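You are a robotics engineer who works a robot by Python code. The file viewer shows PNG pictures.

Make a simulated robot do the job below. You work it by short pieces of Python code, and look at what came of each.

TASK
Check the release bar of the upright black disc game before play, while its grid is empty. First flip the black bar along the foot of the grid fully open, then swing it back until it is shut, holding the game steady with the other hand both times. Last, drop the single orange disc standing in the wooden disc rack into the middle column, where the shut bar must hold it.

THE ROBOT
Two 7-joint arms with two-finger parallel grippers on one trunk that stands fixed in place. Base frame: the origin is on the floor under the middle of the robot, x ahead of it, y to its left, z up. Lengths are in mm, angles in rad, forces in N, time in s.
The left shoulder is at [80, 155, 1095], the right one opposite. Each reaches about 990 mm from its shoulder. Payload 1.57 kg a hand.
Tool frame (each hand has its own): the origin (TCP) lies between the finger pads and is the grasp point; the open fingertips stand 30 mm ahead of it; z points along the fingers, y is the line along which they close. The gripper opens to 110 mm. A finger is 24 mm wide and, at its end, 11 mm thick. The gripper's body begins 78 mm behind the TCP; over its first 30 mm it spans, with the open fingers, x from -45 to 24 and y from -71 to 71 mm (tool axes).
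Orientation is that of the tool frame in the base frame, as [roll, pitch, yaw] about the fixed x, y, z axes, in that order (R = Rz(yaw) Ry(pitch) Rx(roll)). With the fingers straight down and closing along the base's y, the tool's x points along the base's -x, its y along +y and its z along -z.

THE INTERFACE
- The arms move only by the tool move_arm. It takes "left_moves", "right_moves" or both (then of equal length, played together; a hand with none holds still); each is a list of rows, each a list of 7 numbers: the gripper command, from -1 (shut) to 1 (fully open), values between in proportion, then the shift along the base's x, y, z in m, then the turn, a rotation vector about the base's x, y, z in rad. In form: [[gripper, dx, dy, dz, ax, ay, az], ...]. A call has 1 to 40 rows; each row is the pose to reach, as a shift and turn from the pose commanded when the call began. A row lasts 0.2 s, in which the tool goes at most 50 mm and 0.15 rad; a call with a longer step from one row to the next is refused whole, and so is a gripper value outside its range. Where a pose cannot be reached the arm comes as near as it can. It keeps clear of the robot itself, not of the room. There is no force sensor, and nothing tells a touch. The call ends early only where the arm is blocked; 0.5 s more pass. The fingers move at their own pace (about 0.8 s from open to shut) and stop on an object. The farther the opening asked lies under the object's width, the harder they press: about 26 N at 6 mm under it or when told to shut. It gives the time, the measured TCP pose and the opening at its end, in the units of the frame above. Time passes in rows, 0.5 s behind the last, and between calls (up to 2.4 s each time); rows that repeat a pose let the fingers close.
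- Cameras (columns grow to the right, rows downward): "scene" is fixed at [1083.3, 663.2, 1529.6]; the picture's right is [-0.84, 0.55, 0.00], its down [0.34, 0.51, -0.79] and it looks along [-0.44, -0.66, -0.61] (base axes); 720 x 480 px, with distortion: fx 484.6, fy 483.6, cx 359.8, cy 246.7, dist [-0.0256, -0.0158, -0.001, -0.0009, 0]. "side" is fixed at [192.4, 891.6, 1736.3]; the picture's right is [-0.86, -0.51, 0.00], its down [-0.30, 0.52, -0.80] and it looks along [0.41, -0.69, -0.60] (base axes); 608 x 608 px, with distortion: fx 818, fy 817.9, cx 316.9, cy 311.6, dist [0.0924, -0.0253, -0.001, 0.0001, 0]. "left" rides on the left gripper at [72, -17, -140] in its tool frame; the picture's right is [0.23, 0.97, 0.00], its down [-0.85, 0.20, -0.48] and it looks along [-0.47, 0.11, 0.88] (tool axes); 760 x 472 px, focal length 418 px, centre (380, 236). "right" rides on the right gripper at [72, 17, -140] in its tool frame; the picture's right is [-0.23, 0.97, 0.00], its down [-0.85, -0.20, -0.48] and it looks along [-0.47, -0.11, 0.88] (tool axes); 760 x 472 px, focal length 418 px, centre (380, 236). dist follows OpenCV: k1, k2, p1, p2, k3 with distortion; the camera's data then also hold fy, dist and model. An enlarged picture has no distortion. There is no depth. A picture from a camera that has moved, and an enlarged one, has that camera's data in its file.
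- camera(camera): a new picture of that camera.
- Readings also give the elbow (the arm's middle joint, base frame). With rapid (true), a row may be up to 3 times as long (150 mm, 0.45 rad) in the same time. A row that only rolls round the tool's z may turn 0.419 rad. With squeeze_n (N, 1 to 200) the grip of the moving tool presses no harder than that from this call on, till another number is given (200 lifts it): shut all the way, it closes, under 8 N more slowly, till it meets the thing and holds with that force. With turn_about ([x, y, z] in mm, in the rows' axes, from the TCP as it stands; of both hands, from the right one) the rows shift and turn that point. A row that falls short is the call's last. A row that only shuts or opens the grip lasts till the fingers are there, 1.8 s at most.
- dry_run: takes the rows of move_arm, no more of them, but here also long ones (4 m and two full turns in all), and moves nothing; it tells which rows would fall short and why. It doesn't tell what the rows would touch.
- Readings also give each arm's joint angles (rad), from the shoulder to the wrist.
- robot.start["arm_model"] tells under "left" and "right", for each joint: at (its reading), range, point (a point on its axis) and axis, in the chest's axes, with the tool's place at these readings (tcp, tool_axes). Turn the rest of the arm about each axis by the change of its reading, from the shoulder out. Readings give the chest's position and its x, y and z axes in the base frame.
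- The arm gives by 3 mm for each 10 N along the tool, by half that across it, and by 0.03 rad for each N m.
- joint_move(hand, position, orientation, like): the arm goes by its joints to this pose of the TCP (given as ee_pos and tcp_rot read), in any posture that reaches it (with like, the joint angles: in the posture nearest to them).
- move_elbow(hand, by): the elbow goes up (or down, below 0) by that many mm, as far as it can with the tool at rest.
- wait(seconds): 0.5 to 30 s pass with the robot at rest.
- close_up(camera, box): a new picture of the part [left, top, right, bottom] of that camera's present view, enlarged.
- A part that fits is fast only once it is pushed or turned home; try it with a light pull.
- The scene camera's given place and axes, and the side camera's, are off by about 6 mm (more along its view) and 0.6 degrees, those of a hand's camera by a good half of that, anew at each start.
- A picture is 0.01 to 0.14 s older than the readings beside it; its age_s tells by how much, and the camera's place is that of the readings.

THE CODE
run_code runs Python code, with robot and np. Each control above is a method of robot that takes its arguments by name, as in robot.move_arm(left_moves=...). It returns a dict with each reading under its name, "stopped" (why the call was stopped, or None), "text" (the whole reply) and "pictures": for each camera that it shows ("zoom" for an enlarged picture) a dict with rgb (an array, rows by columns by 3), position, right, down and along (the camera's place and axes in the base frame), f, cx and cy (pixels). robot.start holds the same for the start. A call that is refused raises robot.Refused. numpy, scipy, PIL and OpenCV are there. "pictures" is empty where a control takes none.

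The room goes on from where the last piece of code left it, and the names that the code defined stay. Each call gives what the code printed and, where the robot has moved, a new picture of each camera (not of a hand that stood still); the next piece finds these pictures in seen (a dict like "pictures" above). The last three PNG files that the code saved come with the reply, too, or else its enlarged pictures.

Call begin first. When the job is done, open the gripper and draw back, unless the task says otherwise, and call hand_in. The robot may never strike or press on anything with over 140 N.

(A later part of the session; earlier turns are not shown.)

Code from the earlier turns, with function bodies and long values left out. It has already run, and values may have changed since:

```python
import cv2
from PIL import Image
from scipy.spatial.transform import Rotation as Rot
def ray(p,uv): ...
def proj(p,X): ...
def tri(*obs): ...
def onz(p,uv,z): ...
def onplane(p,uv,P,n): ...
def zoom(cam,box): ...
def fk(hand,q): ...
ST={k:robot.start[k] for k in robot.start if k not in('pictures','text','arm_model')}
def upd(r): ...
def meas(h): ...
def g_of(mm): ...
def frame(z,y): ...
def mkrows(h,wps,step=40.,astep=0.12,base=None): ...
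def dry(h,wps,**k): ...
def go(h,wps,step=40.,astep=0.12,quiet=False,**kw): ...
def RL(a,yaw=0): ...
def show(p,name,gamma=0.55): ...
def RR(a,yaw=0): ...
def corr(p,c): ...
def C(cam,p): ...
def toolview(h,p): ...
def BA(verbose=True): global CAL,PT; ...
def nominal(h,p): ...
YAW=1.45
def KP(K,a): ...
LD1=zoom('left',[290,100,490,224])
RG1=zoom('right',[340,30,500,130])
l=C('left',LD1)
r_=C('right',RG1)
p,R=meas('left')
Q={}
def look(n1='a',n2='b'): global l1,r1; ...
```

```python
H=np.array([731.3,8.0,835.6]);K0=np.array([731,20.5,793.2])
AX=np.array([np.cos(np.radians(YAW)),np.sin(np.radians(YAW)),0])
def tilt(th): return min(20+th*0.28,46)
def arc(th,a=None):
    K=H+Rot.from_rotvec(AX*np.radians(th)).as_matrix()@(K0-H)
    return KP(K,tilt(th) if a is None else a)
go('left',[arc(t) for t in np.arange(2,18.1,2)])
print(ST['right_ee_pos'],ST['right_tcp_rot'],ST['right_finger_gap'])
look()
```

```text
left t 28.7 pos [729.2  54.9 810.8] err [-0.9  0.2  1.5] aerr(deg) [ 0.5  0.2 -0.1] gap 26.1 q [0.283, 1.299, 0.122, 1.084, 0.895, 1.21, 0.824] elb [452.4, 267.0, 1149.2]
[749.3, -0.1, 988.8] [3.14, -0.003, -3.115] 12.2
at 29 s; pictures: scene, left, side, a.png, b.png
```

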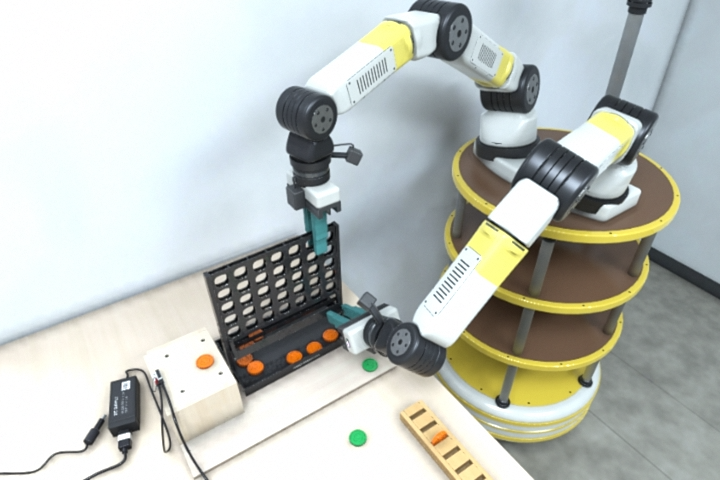

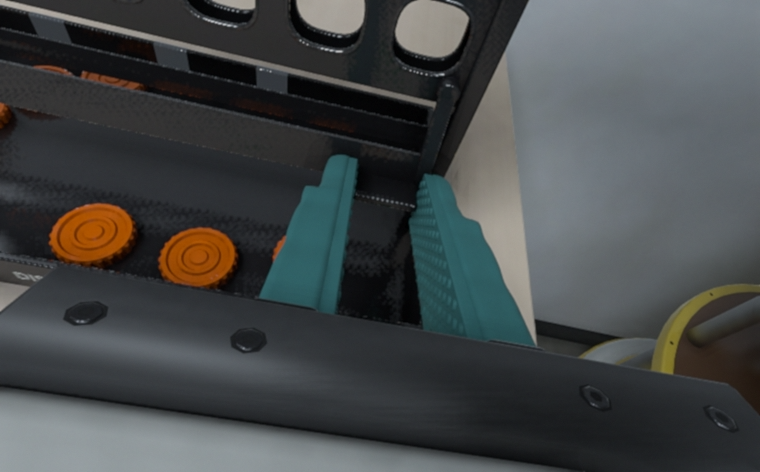

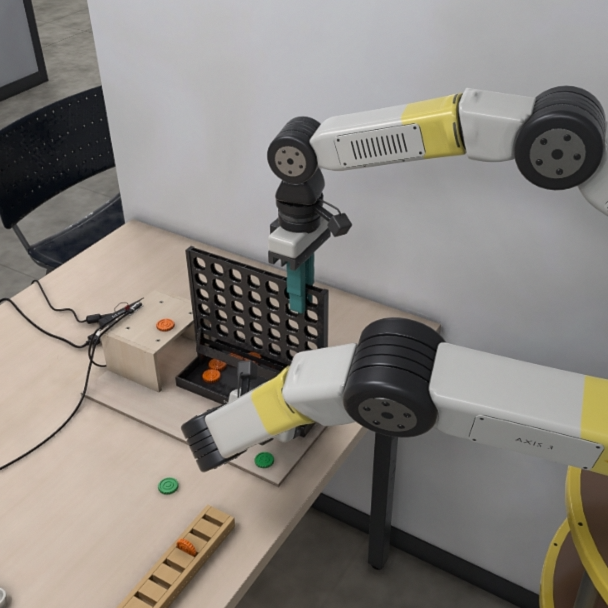

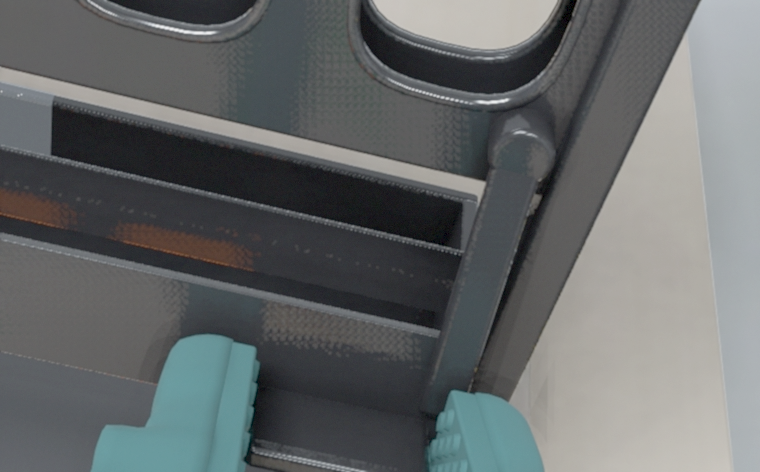

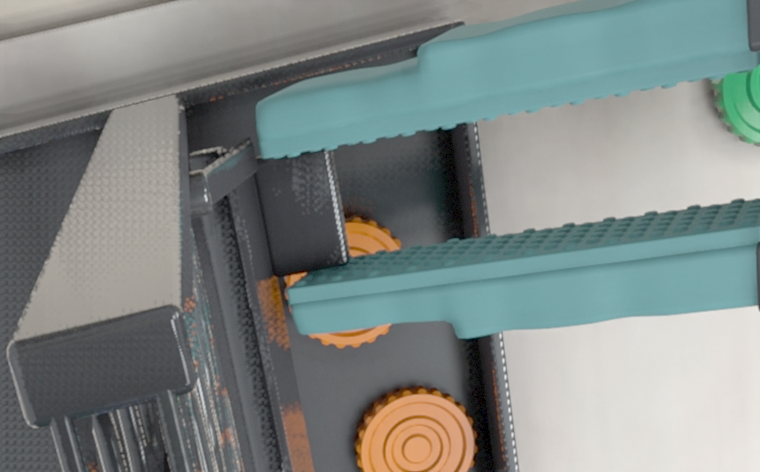

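```python
go('left',[arc(t) for t in np.arange(20,42.1,2)])
print(ST['right_ee_pos'],ST['right_tcp_rot'],ST['right_finger_gap'])
def look(n1='a',n2='b'):
    global l1,r1
    l1=zoom('left',[270,70,530,232]);show(l1,n1)
    r1=zoom('right',[330,20,550,157]);show(r1,n2)
look()
```

```text
left t 31.5 pos [730.   65.8 826.8] err [ 0.2 -0.3  1.7] aerr(deg) [ 0.4 -0.1 -0.4] gap 26.1 q [0.246, 1.215, 0.073, 1.14, 0.852, 1.162, 0.864] elb [448.1, 261.2, 1181.3]
[749.3, -0.3, 988.3] [-3.14, -0.001, -3.118] 12.2
at 32 s; pictures: scene, left, side, a.png, b.png
```

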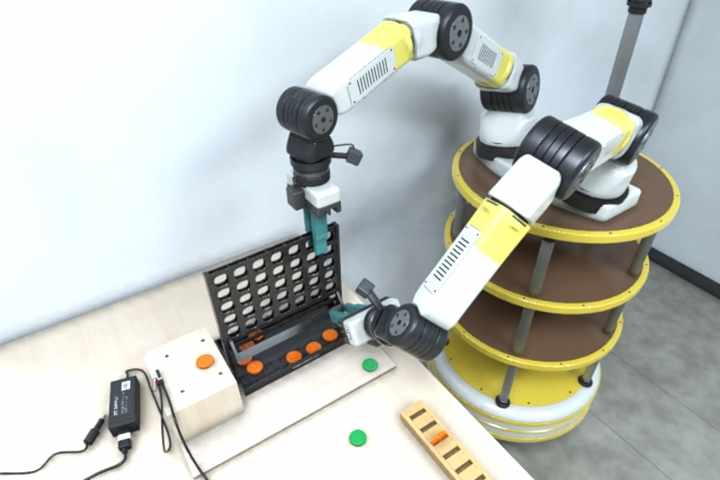

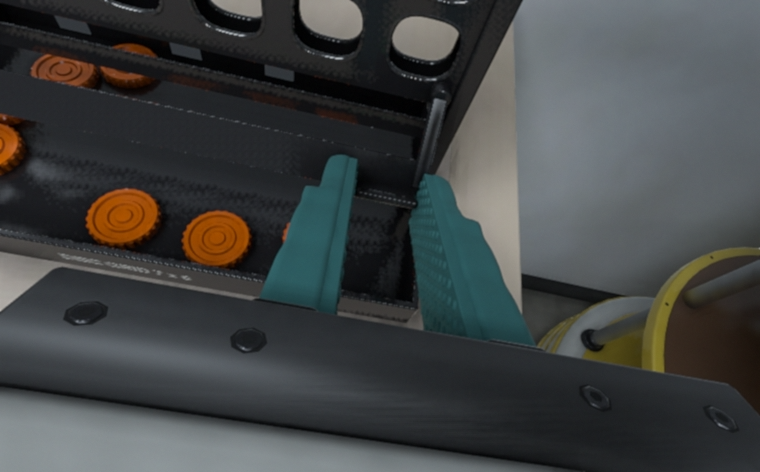

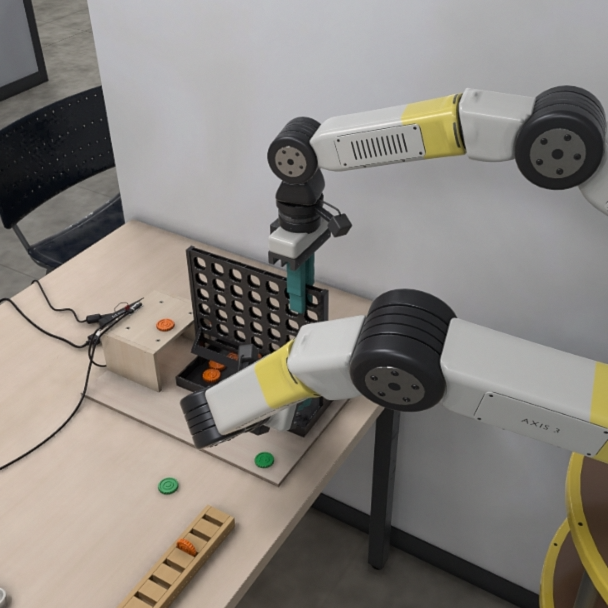

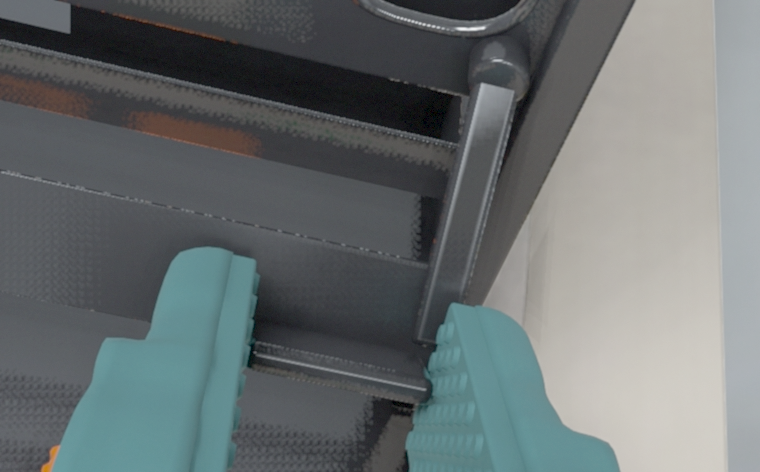

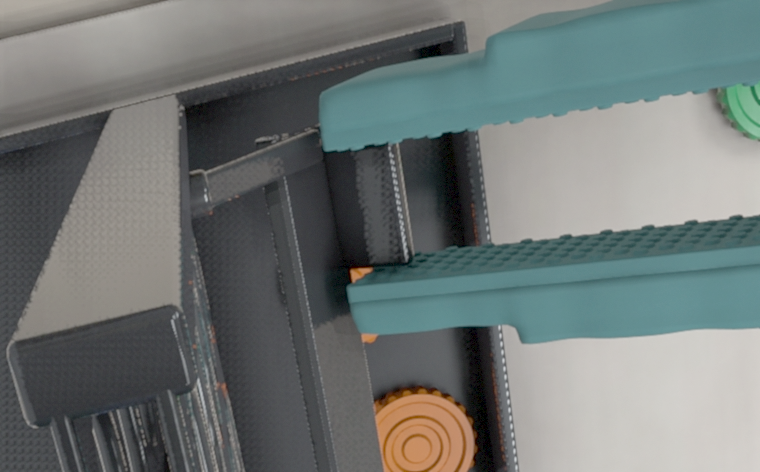

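```python
go('left',[arc(t) for t in np.arange(44,50.1,2)])
go('left',[arc(t) for t in np.arange(52,56.1,2)])
print(ST['right_ee_pos'],ST['right_tcp_rot'],ST['right_finger_gap'])
look()
```

```text
left t 32.6 pos [729.5  67.7 832. ] err [-0.3 -0.7  0.7] aerr(deg) [ 0.3  0.  -0. ] gap 26.1 q [0.232, 1.183, 0.056, 1.162, 0.84, 1.143, 0.883] elb [446.6, 256.7, 1192.5]
left t 33.6 pos [727.8  68.9 835.4] err [-2.  -0.7 -0.9] aerr(deg) [0.3 0.1 0.1] gap 26.1 q [0.218, 1.162, 0.044, 1.178, 0.829, 1.131, 0.897] elb [446.0, 252.2, 1201.1]
[749.7, 0.5, 988.3] [-3.141, -0.003, -3.118] 12.2
at 34 s; pictures: scene, left, side, a.png, b.png
```

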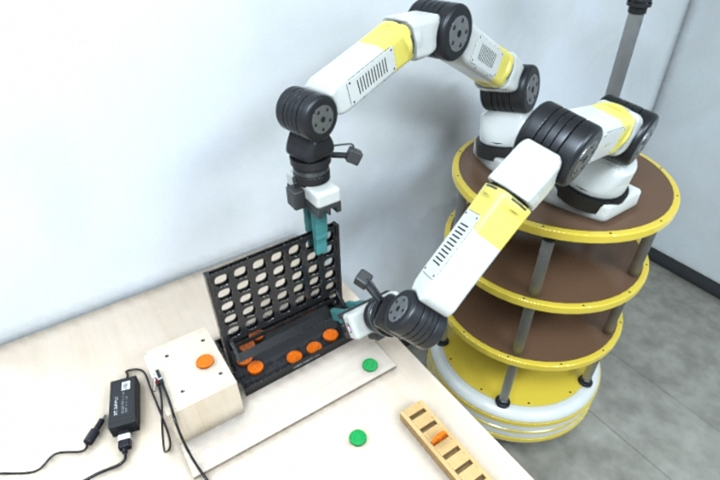

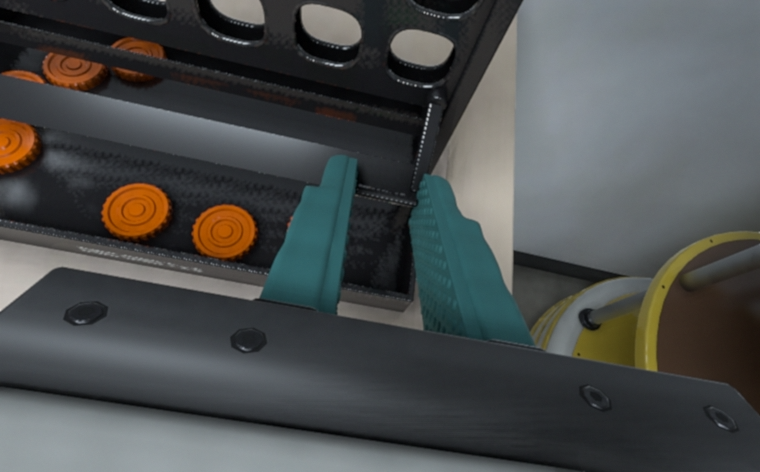

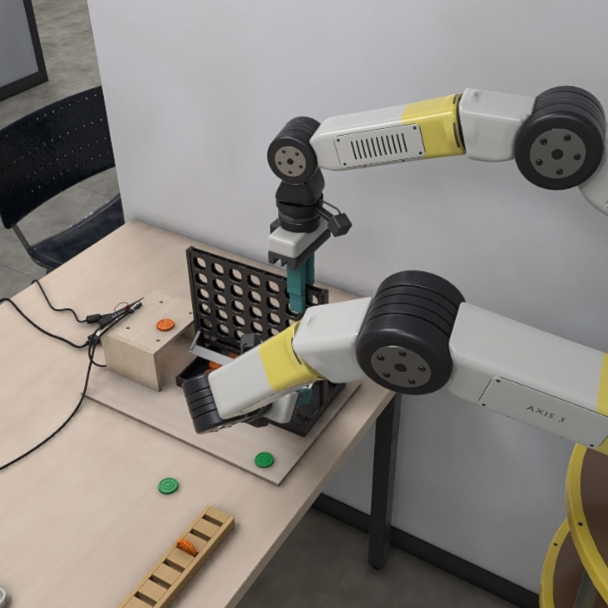

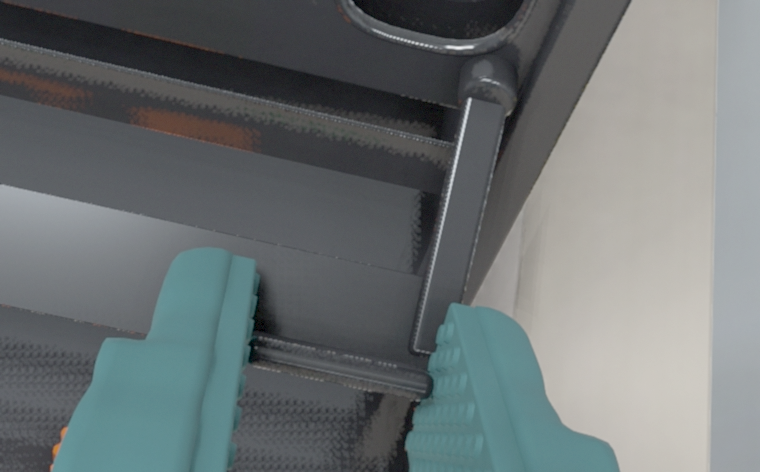

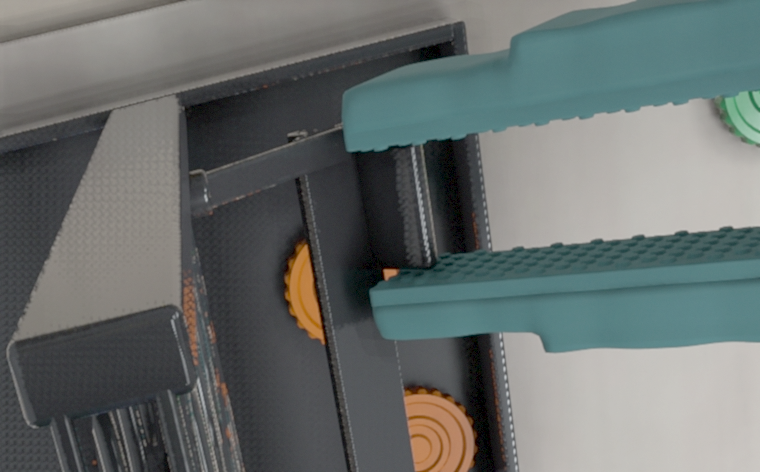

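```python
HIST=[]
def snap(th):
    s=zoom('scene',[215,315,285,385]);r=zoom('right',[330,20,550,157]);l=zoom('left',[270,70,530,232])
    HIST.append((th,s,r,l));print(th,'right',ST['right_ee_pos'],ST['right_finger_gap'])
def sheet(items,name='s'):
    rows=[]
    for th,s,r,l in items:
        ims=[cv2.resize((255*(p['rgb']/255.)**0.55).astype(np.uint8),(int(p['rgb'].shape[1]*330/p['rgb'].shape[0]),330),interpolation=cv2.INTER_AREA) for p in(s,r,l)]
        im=np.ascontiguousarray(np.hstack(ims));cv2.putText(im,str(th),(5,25),0,0.9,(255,0,0),2);rows.append(im)
    Image.fromarray(np.vstack(rows)).save(name+'.png')
snap(56)
go('left',[arc(t) for t in(58,60,61)]);snap(61)
go('left',[arc(t) for t in(63,65,66)]);snap(66)
sheet(HIST[-3:])
```

```text
56 right [749.7, 0.5, 988.3] 12.2
left t 34.3 pos [729.1  70.  838.5] err [-0.6 -0.3 -2. ] aerr(deg) [ 0.4  0.2 -0.1] gap 26.1 q [0.204, 1.148, 0.03, 1.183, 0.815, 1.124, 0.915] elb [446.4, 249.9, 1205.0]
61 right [749.9, 0.4, 990.5] 12.2
left t 35.3 pos [728.9  70.5 845.2] err [-0.8 -0.1  0.5] aerr(deg) [ 0.1  0.1 -0.2] gap 26.1 q [0.194, 1.131, 0.021, 1.194, 0.808, 1.117, 0.925] elb [443.4, 245.9, 1216.2]
66 right [749.5, -1.0, 990.8] 12.2
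at 35 s; pictures: scene, left, side, s.png
```

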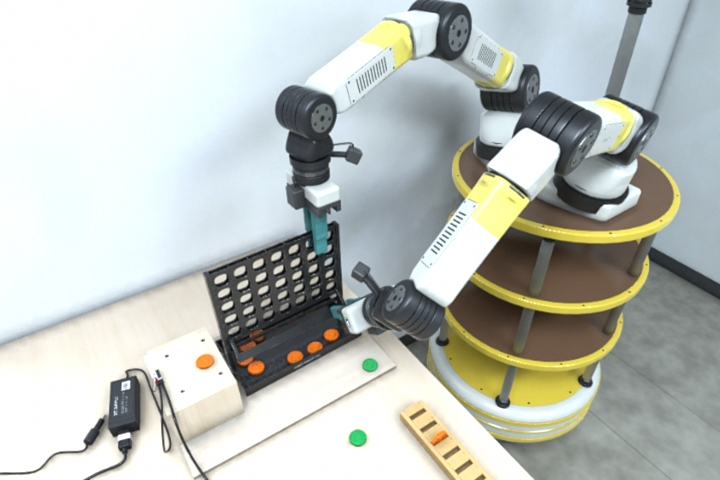

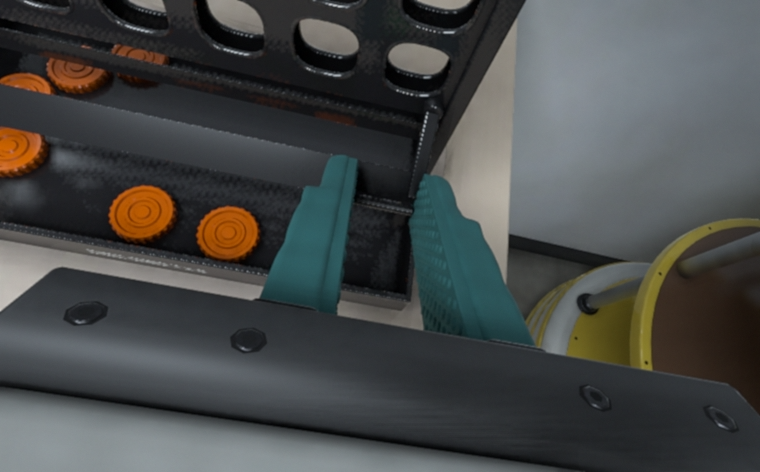

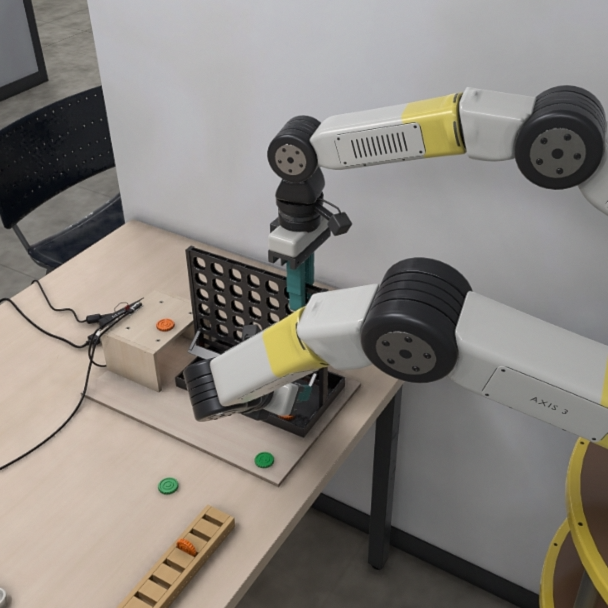

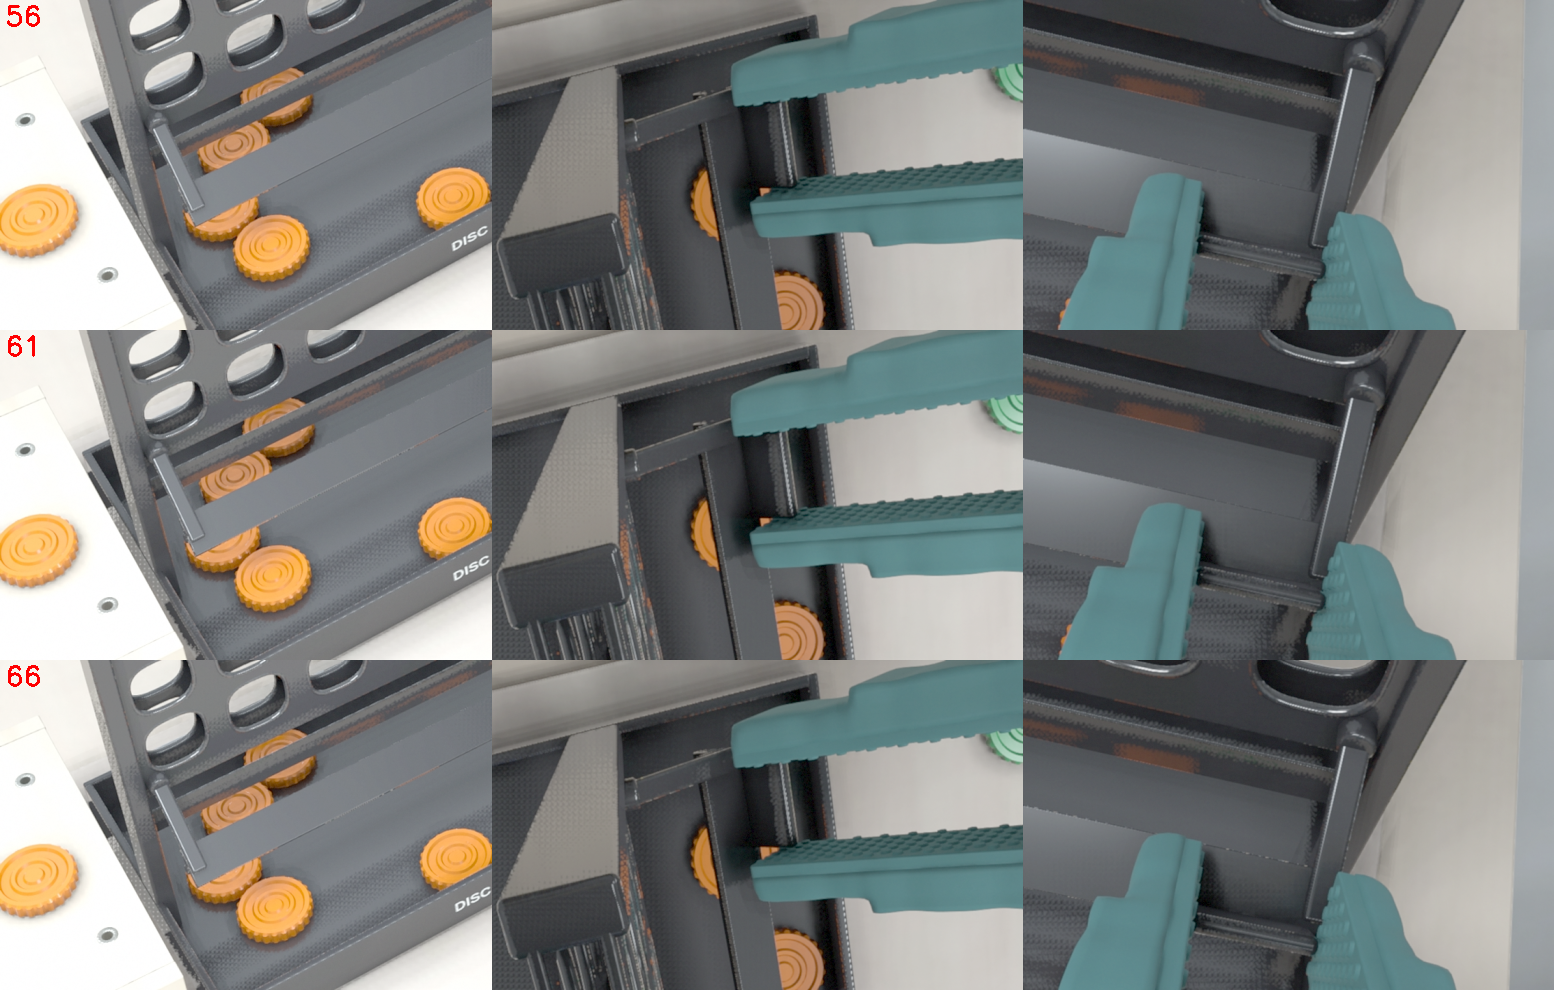

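```python
go('left',[arc(t) for t in(65,64,63)]);snap(63)
go('left',[(None,None,g_of(36))]*3);robot.wait(seconds=1.0);snap('free')
sheet([HIST[0]]+HIST[-2:])
```

```text
left t 36.1 pos [728.5  69.  842.8] err [-1.2 -1.4  0.7] aerr(deg) [ 0.2  0.  -0.2] gap 25.5 q [0.201, 1.138, 0.028, 1.19, 0.813, 1.119, 0.916] elb [446.8, 250.2, 1211.6]
63 right [750.6, 0.2, 988.6] 12.2
left t 37.3 pos [729.9  70.  844.8] err [ 0.2 -0.4  2.7] aerr(deg) [ 0.2  0.1 -0.2] gap 35.7 q [0.202, 1.14, 0.028, 1.187, 0.812, 1.122, 0.918] elb [446.8, 250.2, 1211.6]
free right [750.2, -0.9, 987.3] 12.2
at 38 s; pictures: scene, left, side, s.png
```

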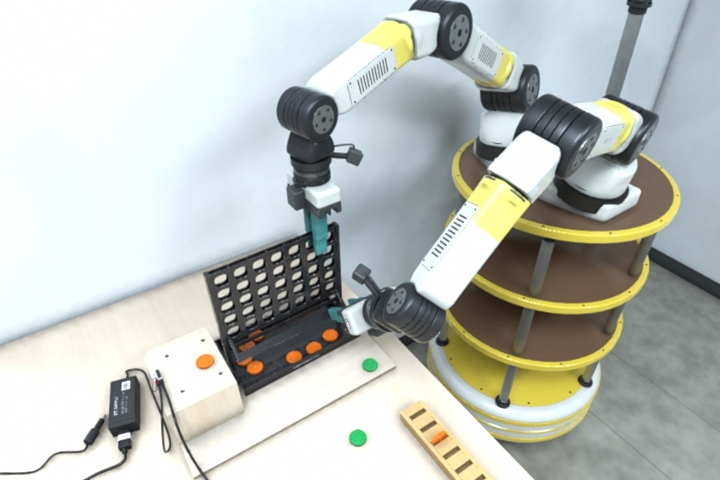

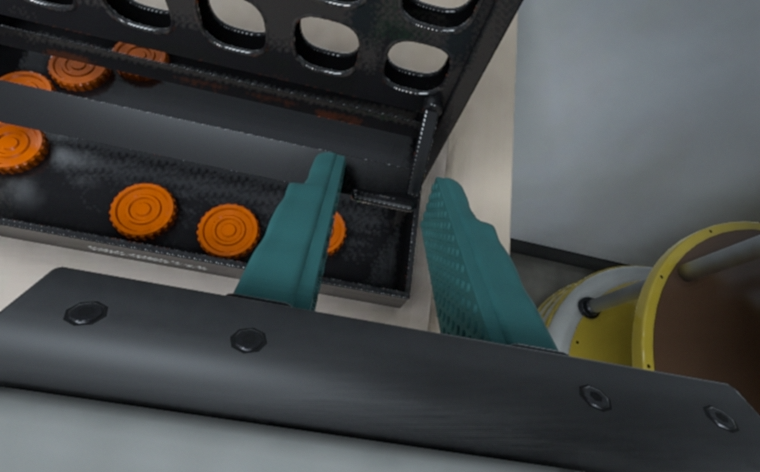

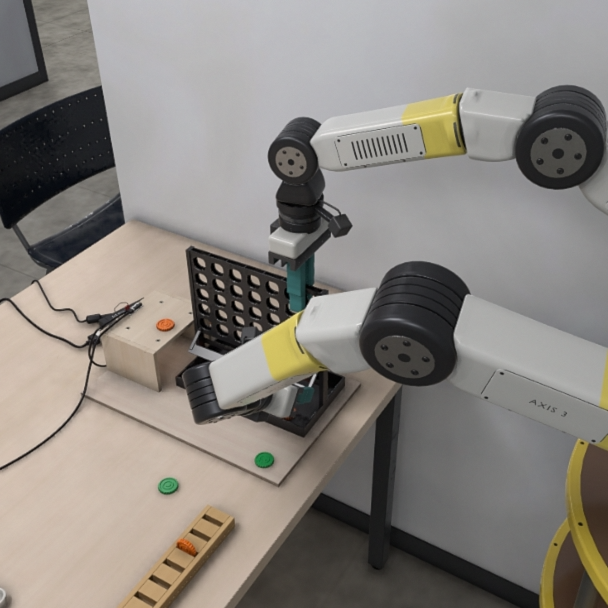

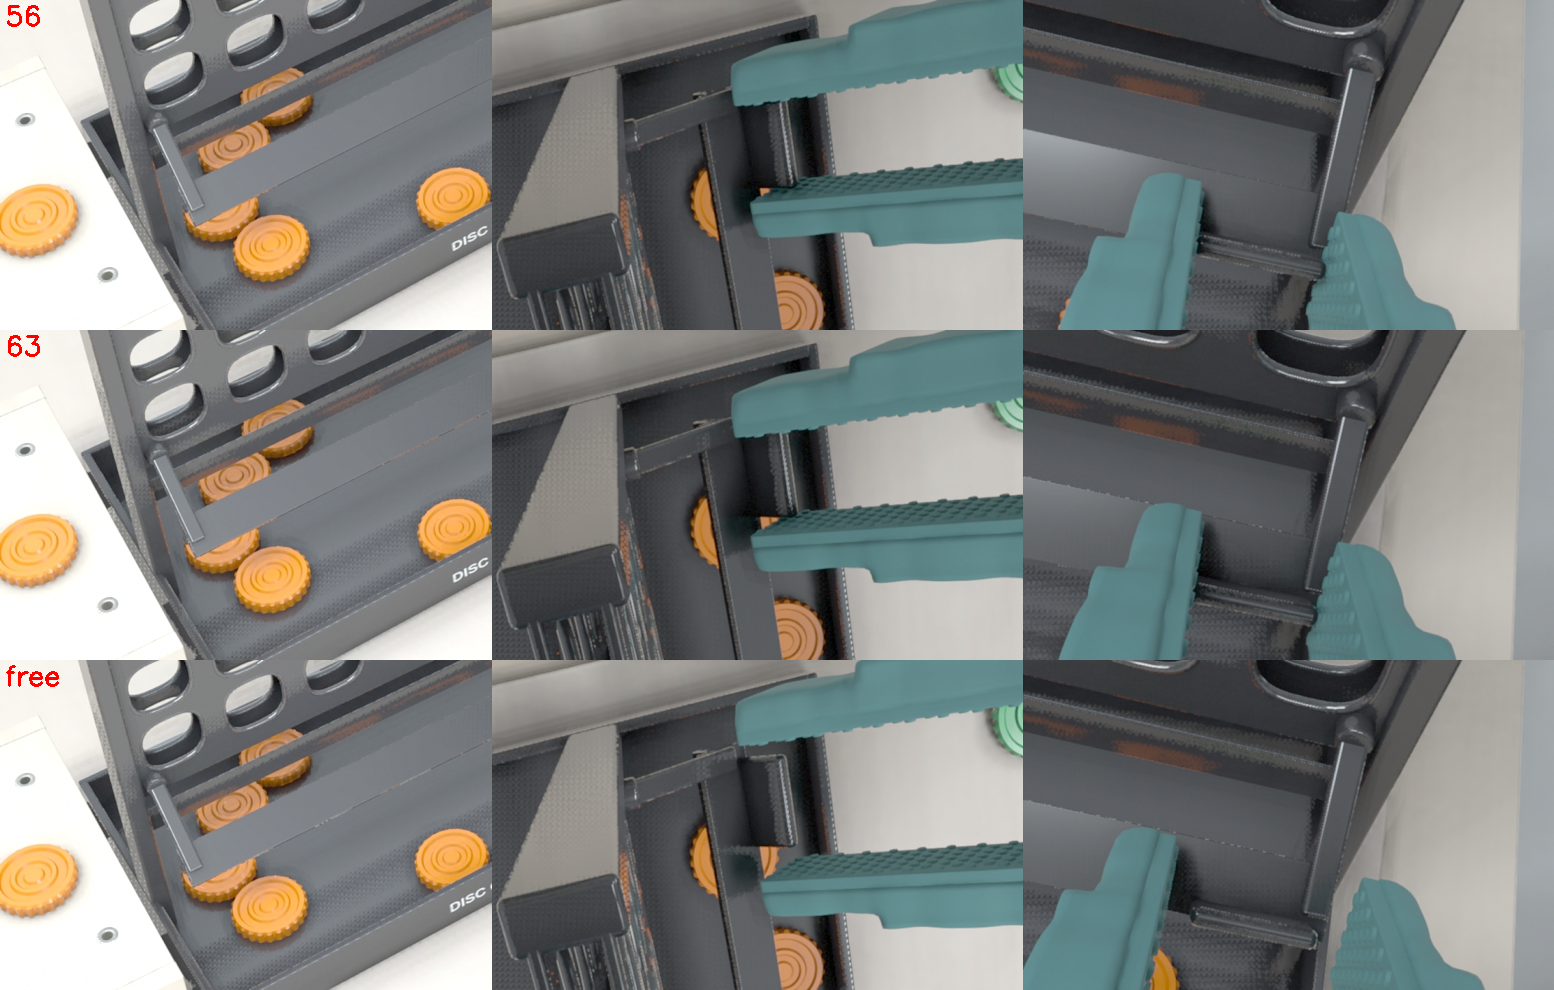

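```python
go('left',[arc(t) for t in(60,57,55,55)])
look()
```

```text
left t 39.3 pos [728.6  69.4 836.2] err [-1.2 -0.   0.8] aerr(deg) [ 0.3  0.2 -0.3] gap 35.7 q [0.22, 1.168, 0.045, 1.168, 0.826, 1.14, 0.901] elb [448.1, 251.9, 1199.2]
at 39 s; pictures: scene, left, side, a.png, b.png
```

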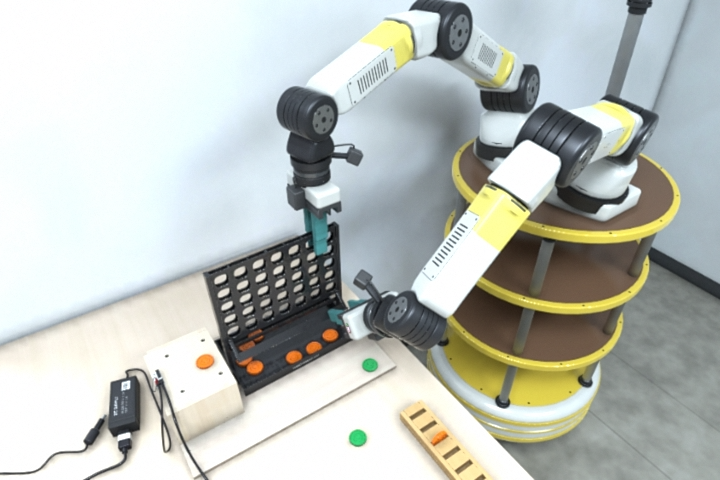

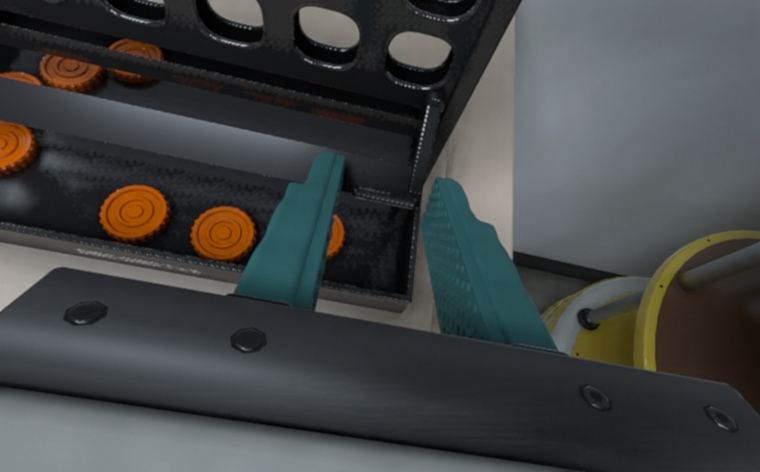

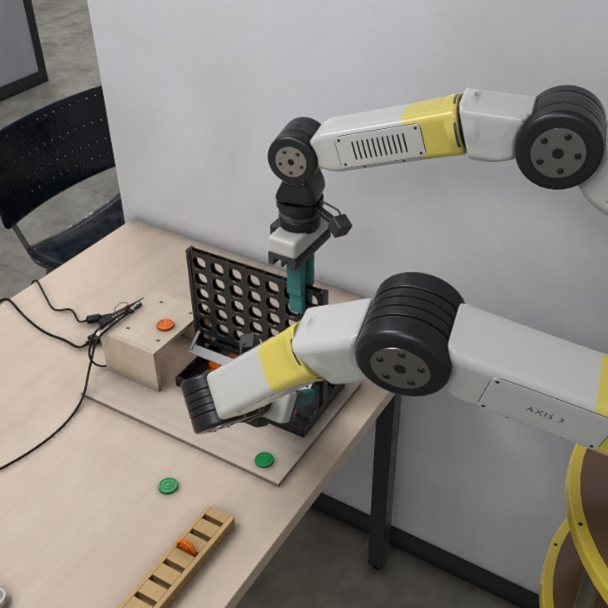

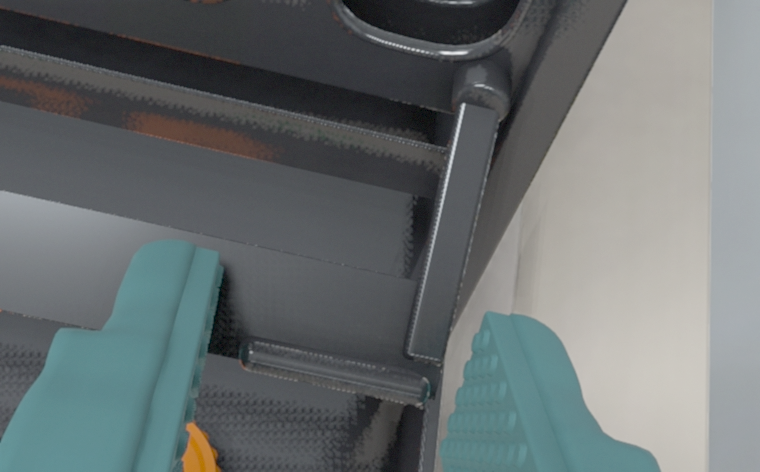

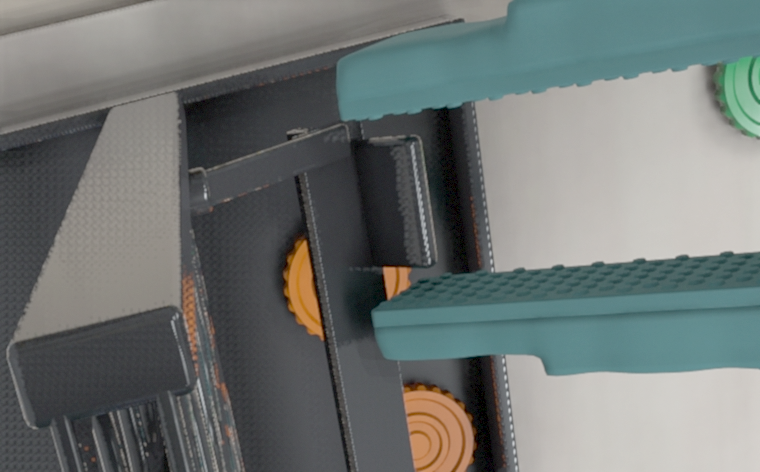

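```python
go('left',[(None,None,-1)]*3,squeeze_n=12)
go('left',[arc(t) for t in np.arange(54,7,-2)]);snap(8)
look()
```

```text
left t 40.9 pos [728.8  69.7 836.5] err [-1.   0.3  1.1] aerr(deg) [ 0.1  0.2 -0.2] gap 25.6 q [0.215, 1.168, 0.035, 1.166, 0.838, 1.147, 0.895] elb [445.9, 251.9, 1197.2]
left t 46.0 pos [729.9  48.2 805.9] err [-0.4 -0.3  1.5] aerr(deg) [-0.1  0.1 -0.1] gap 25.7 q [0.295, 1.34, 0.141, 1.049, 0.916, 1.241, 0.808] elb [456.6, 270.9, 1130.0]
8 right [750.2, -1.0, 986.9] 12.2
at 46 s; pictures: scene, left, side, a.png, b.png
```

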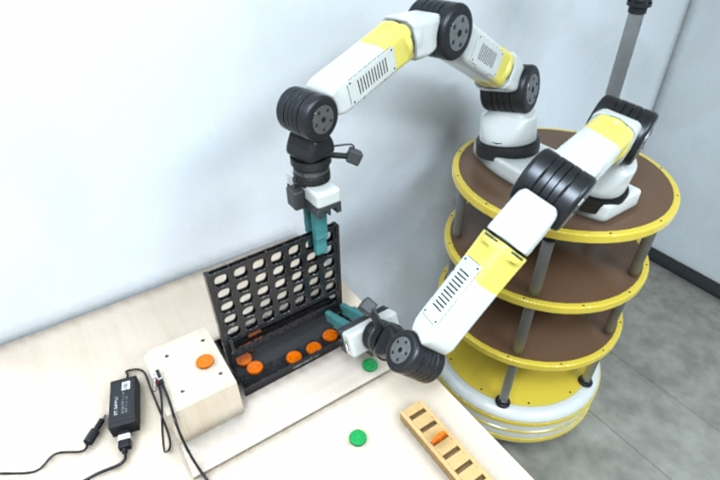

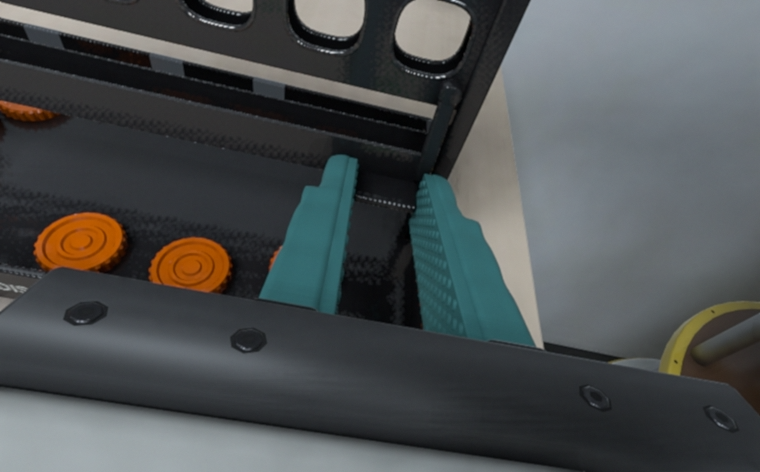

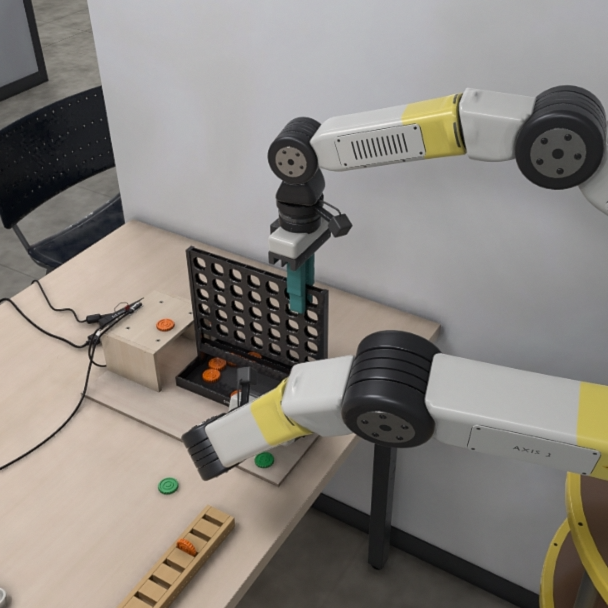

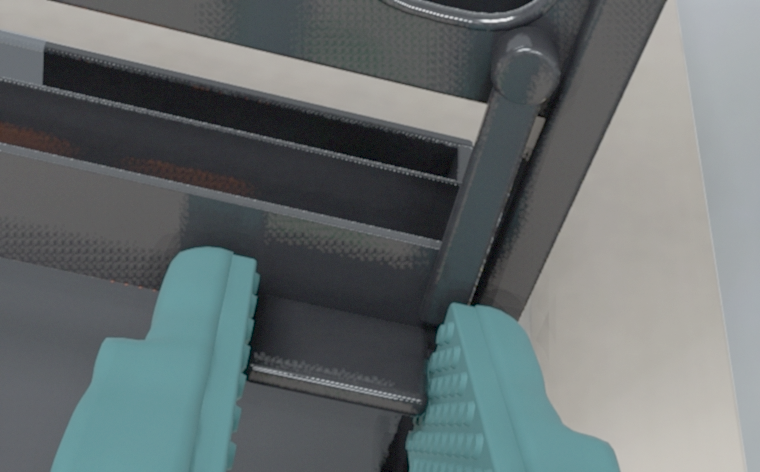

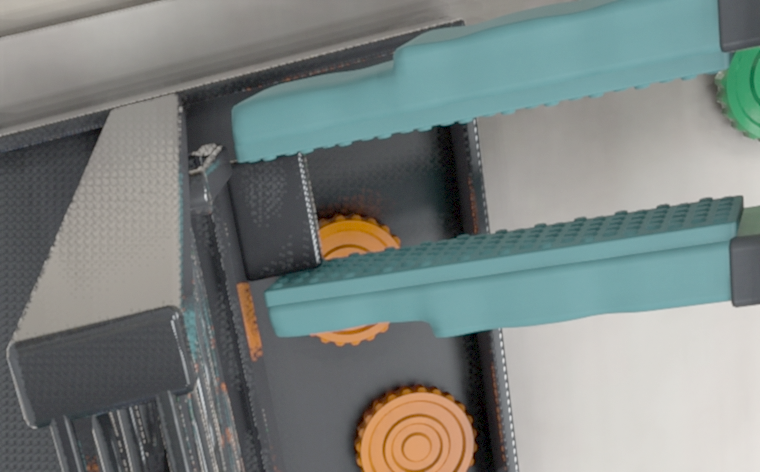

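```python
go('left',[arc(t) for t in(6,4,2,1,0,0)]);snap(0)
go('left',[arc(t) for t in(-1,-2,-2)]);snap(-2)
sheet(HIST[-2:]);look()
```

```text
left t 47.6 pos [728.8  43.5 802.7] err [-1.6  0.5  1.3] aerr(deg) [ 0.2  0.  -0.1] gap 25.7 q [0.302, 1.367, 0.159, 1.03, 0.927, 1.257, 0.799] elb [455.5, 271.6, 1118.9]
0 right [750.1, -0.6, 987.0] 12.2
left t 48.4 pos [730.2  42.3 803.5] err [-0.3  0.7  2.7] aerr(deg) [-0.  -0.1  0.1] gap 25.7 q [0.305, 1.375, 0.164, 1.023, 0.93, 1.262, 0.796] elb [453.3, 272.2, 1118.0]
-2 right [750.3, -1.1, 987.0] 12.2
at 48 s; pictures: scene, left, side, s.png, a.png, b.png
```

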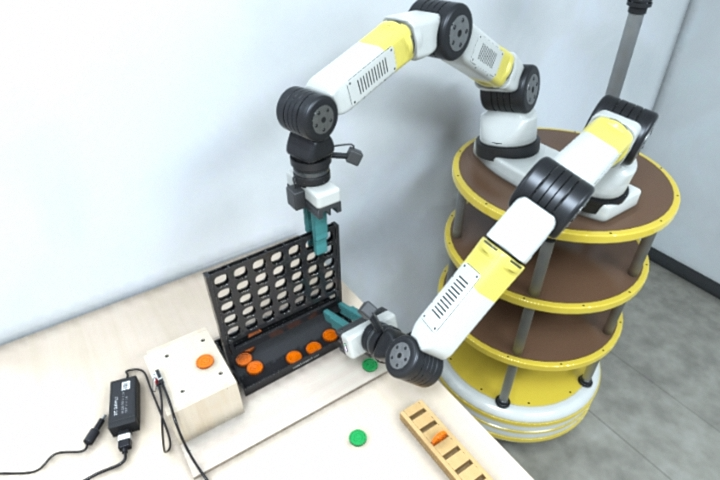

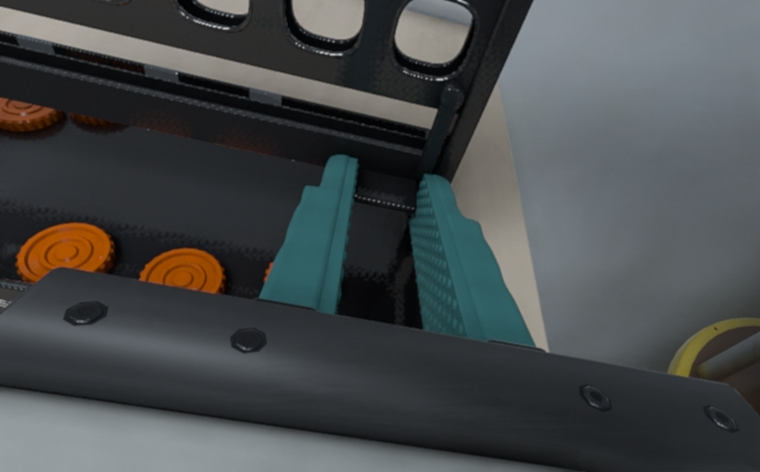

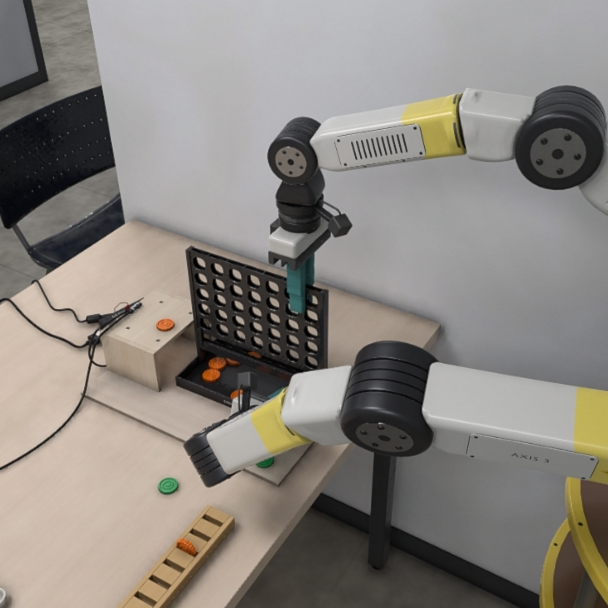

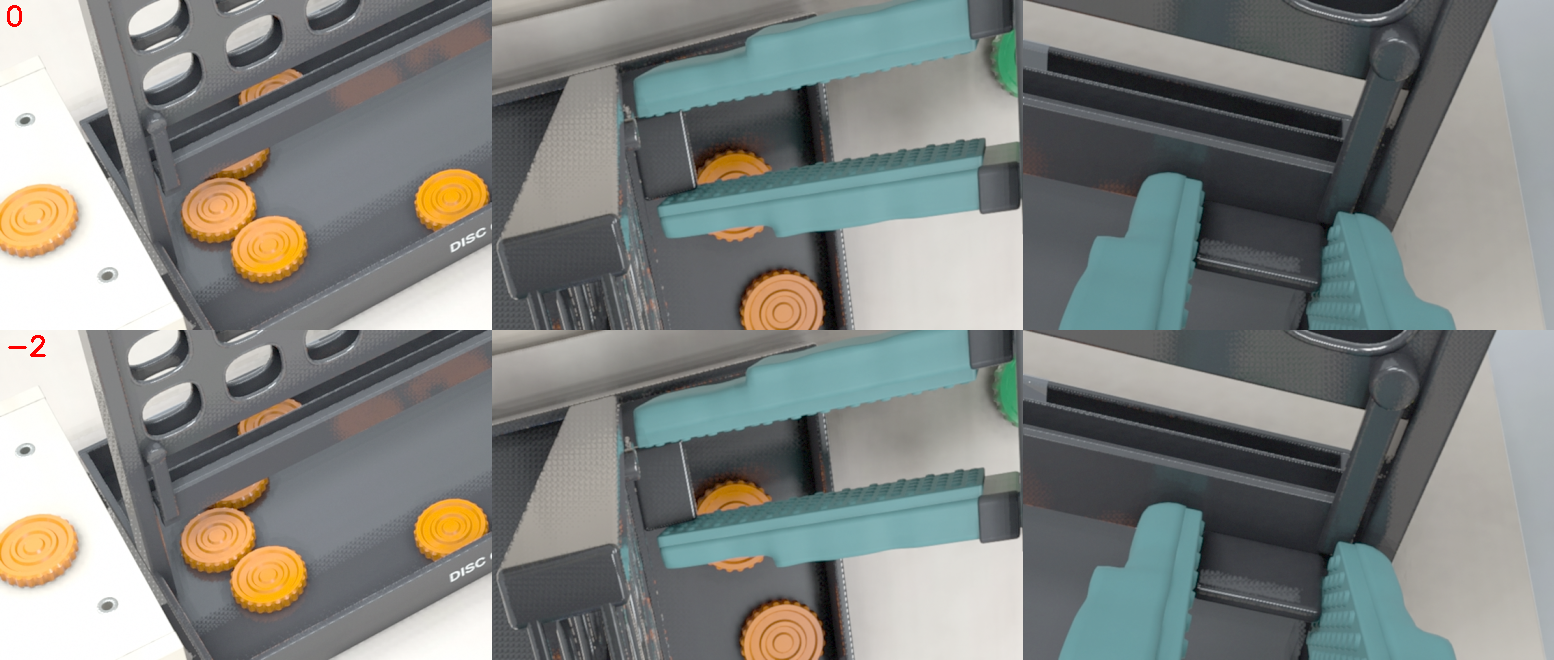

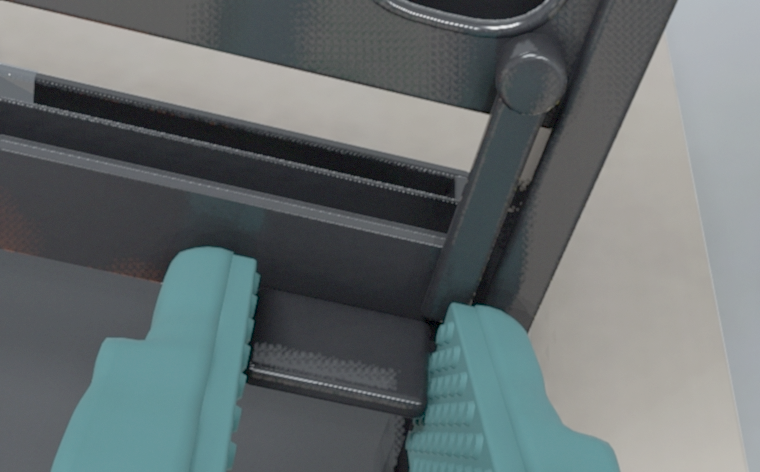

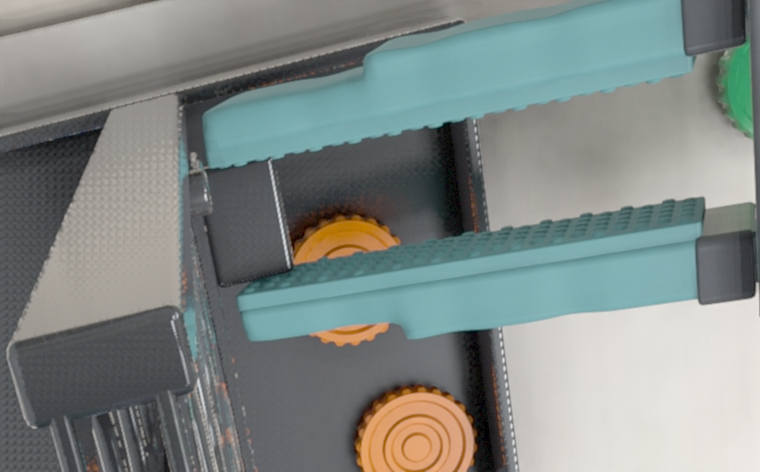

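```python
go('left',[arc(-1)])
go('left',[(None,None,g_of(40))]*3)
go('left',[KP([730.5,40,799],20),KP([730,110,850],25)],step=15)
r1=zoom('right',[330,20,550,157]);show(r1,'a')
s=zoom('scene',[290,280,370,350]);show(s,'b',0.8)
```

```text
left t 48.7 pos [730.1  42.1 803.5] err [-0.3 -0.2  2.4] aerr(deg) [-0.3 -0.   0.1] gap 25.7 q [0.305, 1.374, 0.164, 1.026, 0.93, 1.26, 0.796] elb [453.3, 272.2, 1118.0]
left t 49.9 pos [729.   41.5 801.9] err [-1.4 -0.8  0.8] aerr(deg) [ 0.4  0.2 -0. ] gap 39.5 q [0.302, 1.368, 0.159, 1.03, 0.927, 1.255, 0.801] elb [456.7, 271.5, 1118.3]
left t 52.0 pos [729.3 131.6 860.3] err [-0.1 -0.1  0.2] aerr(deg) [ 0.  -0.1 -0.1] gap 39.5 q [0.368, 1.222, 0.096, 1.044, 0.848, 1.356, 0.866] elb [439.1, 302.9, 1170.1]
at 52 s; pictures: scene, left, side, a.png, b.png
```

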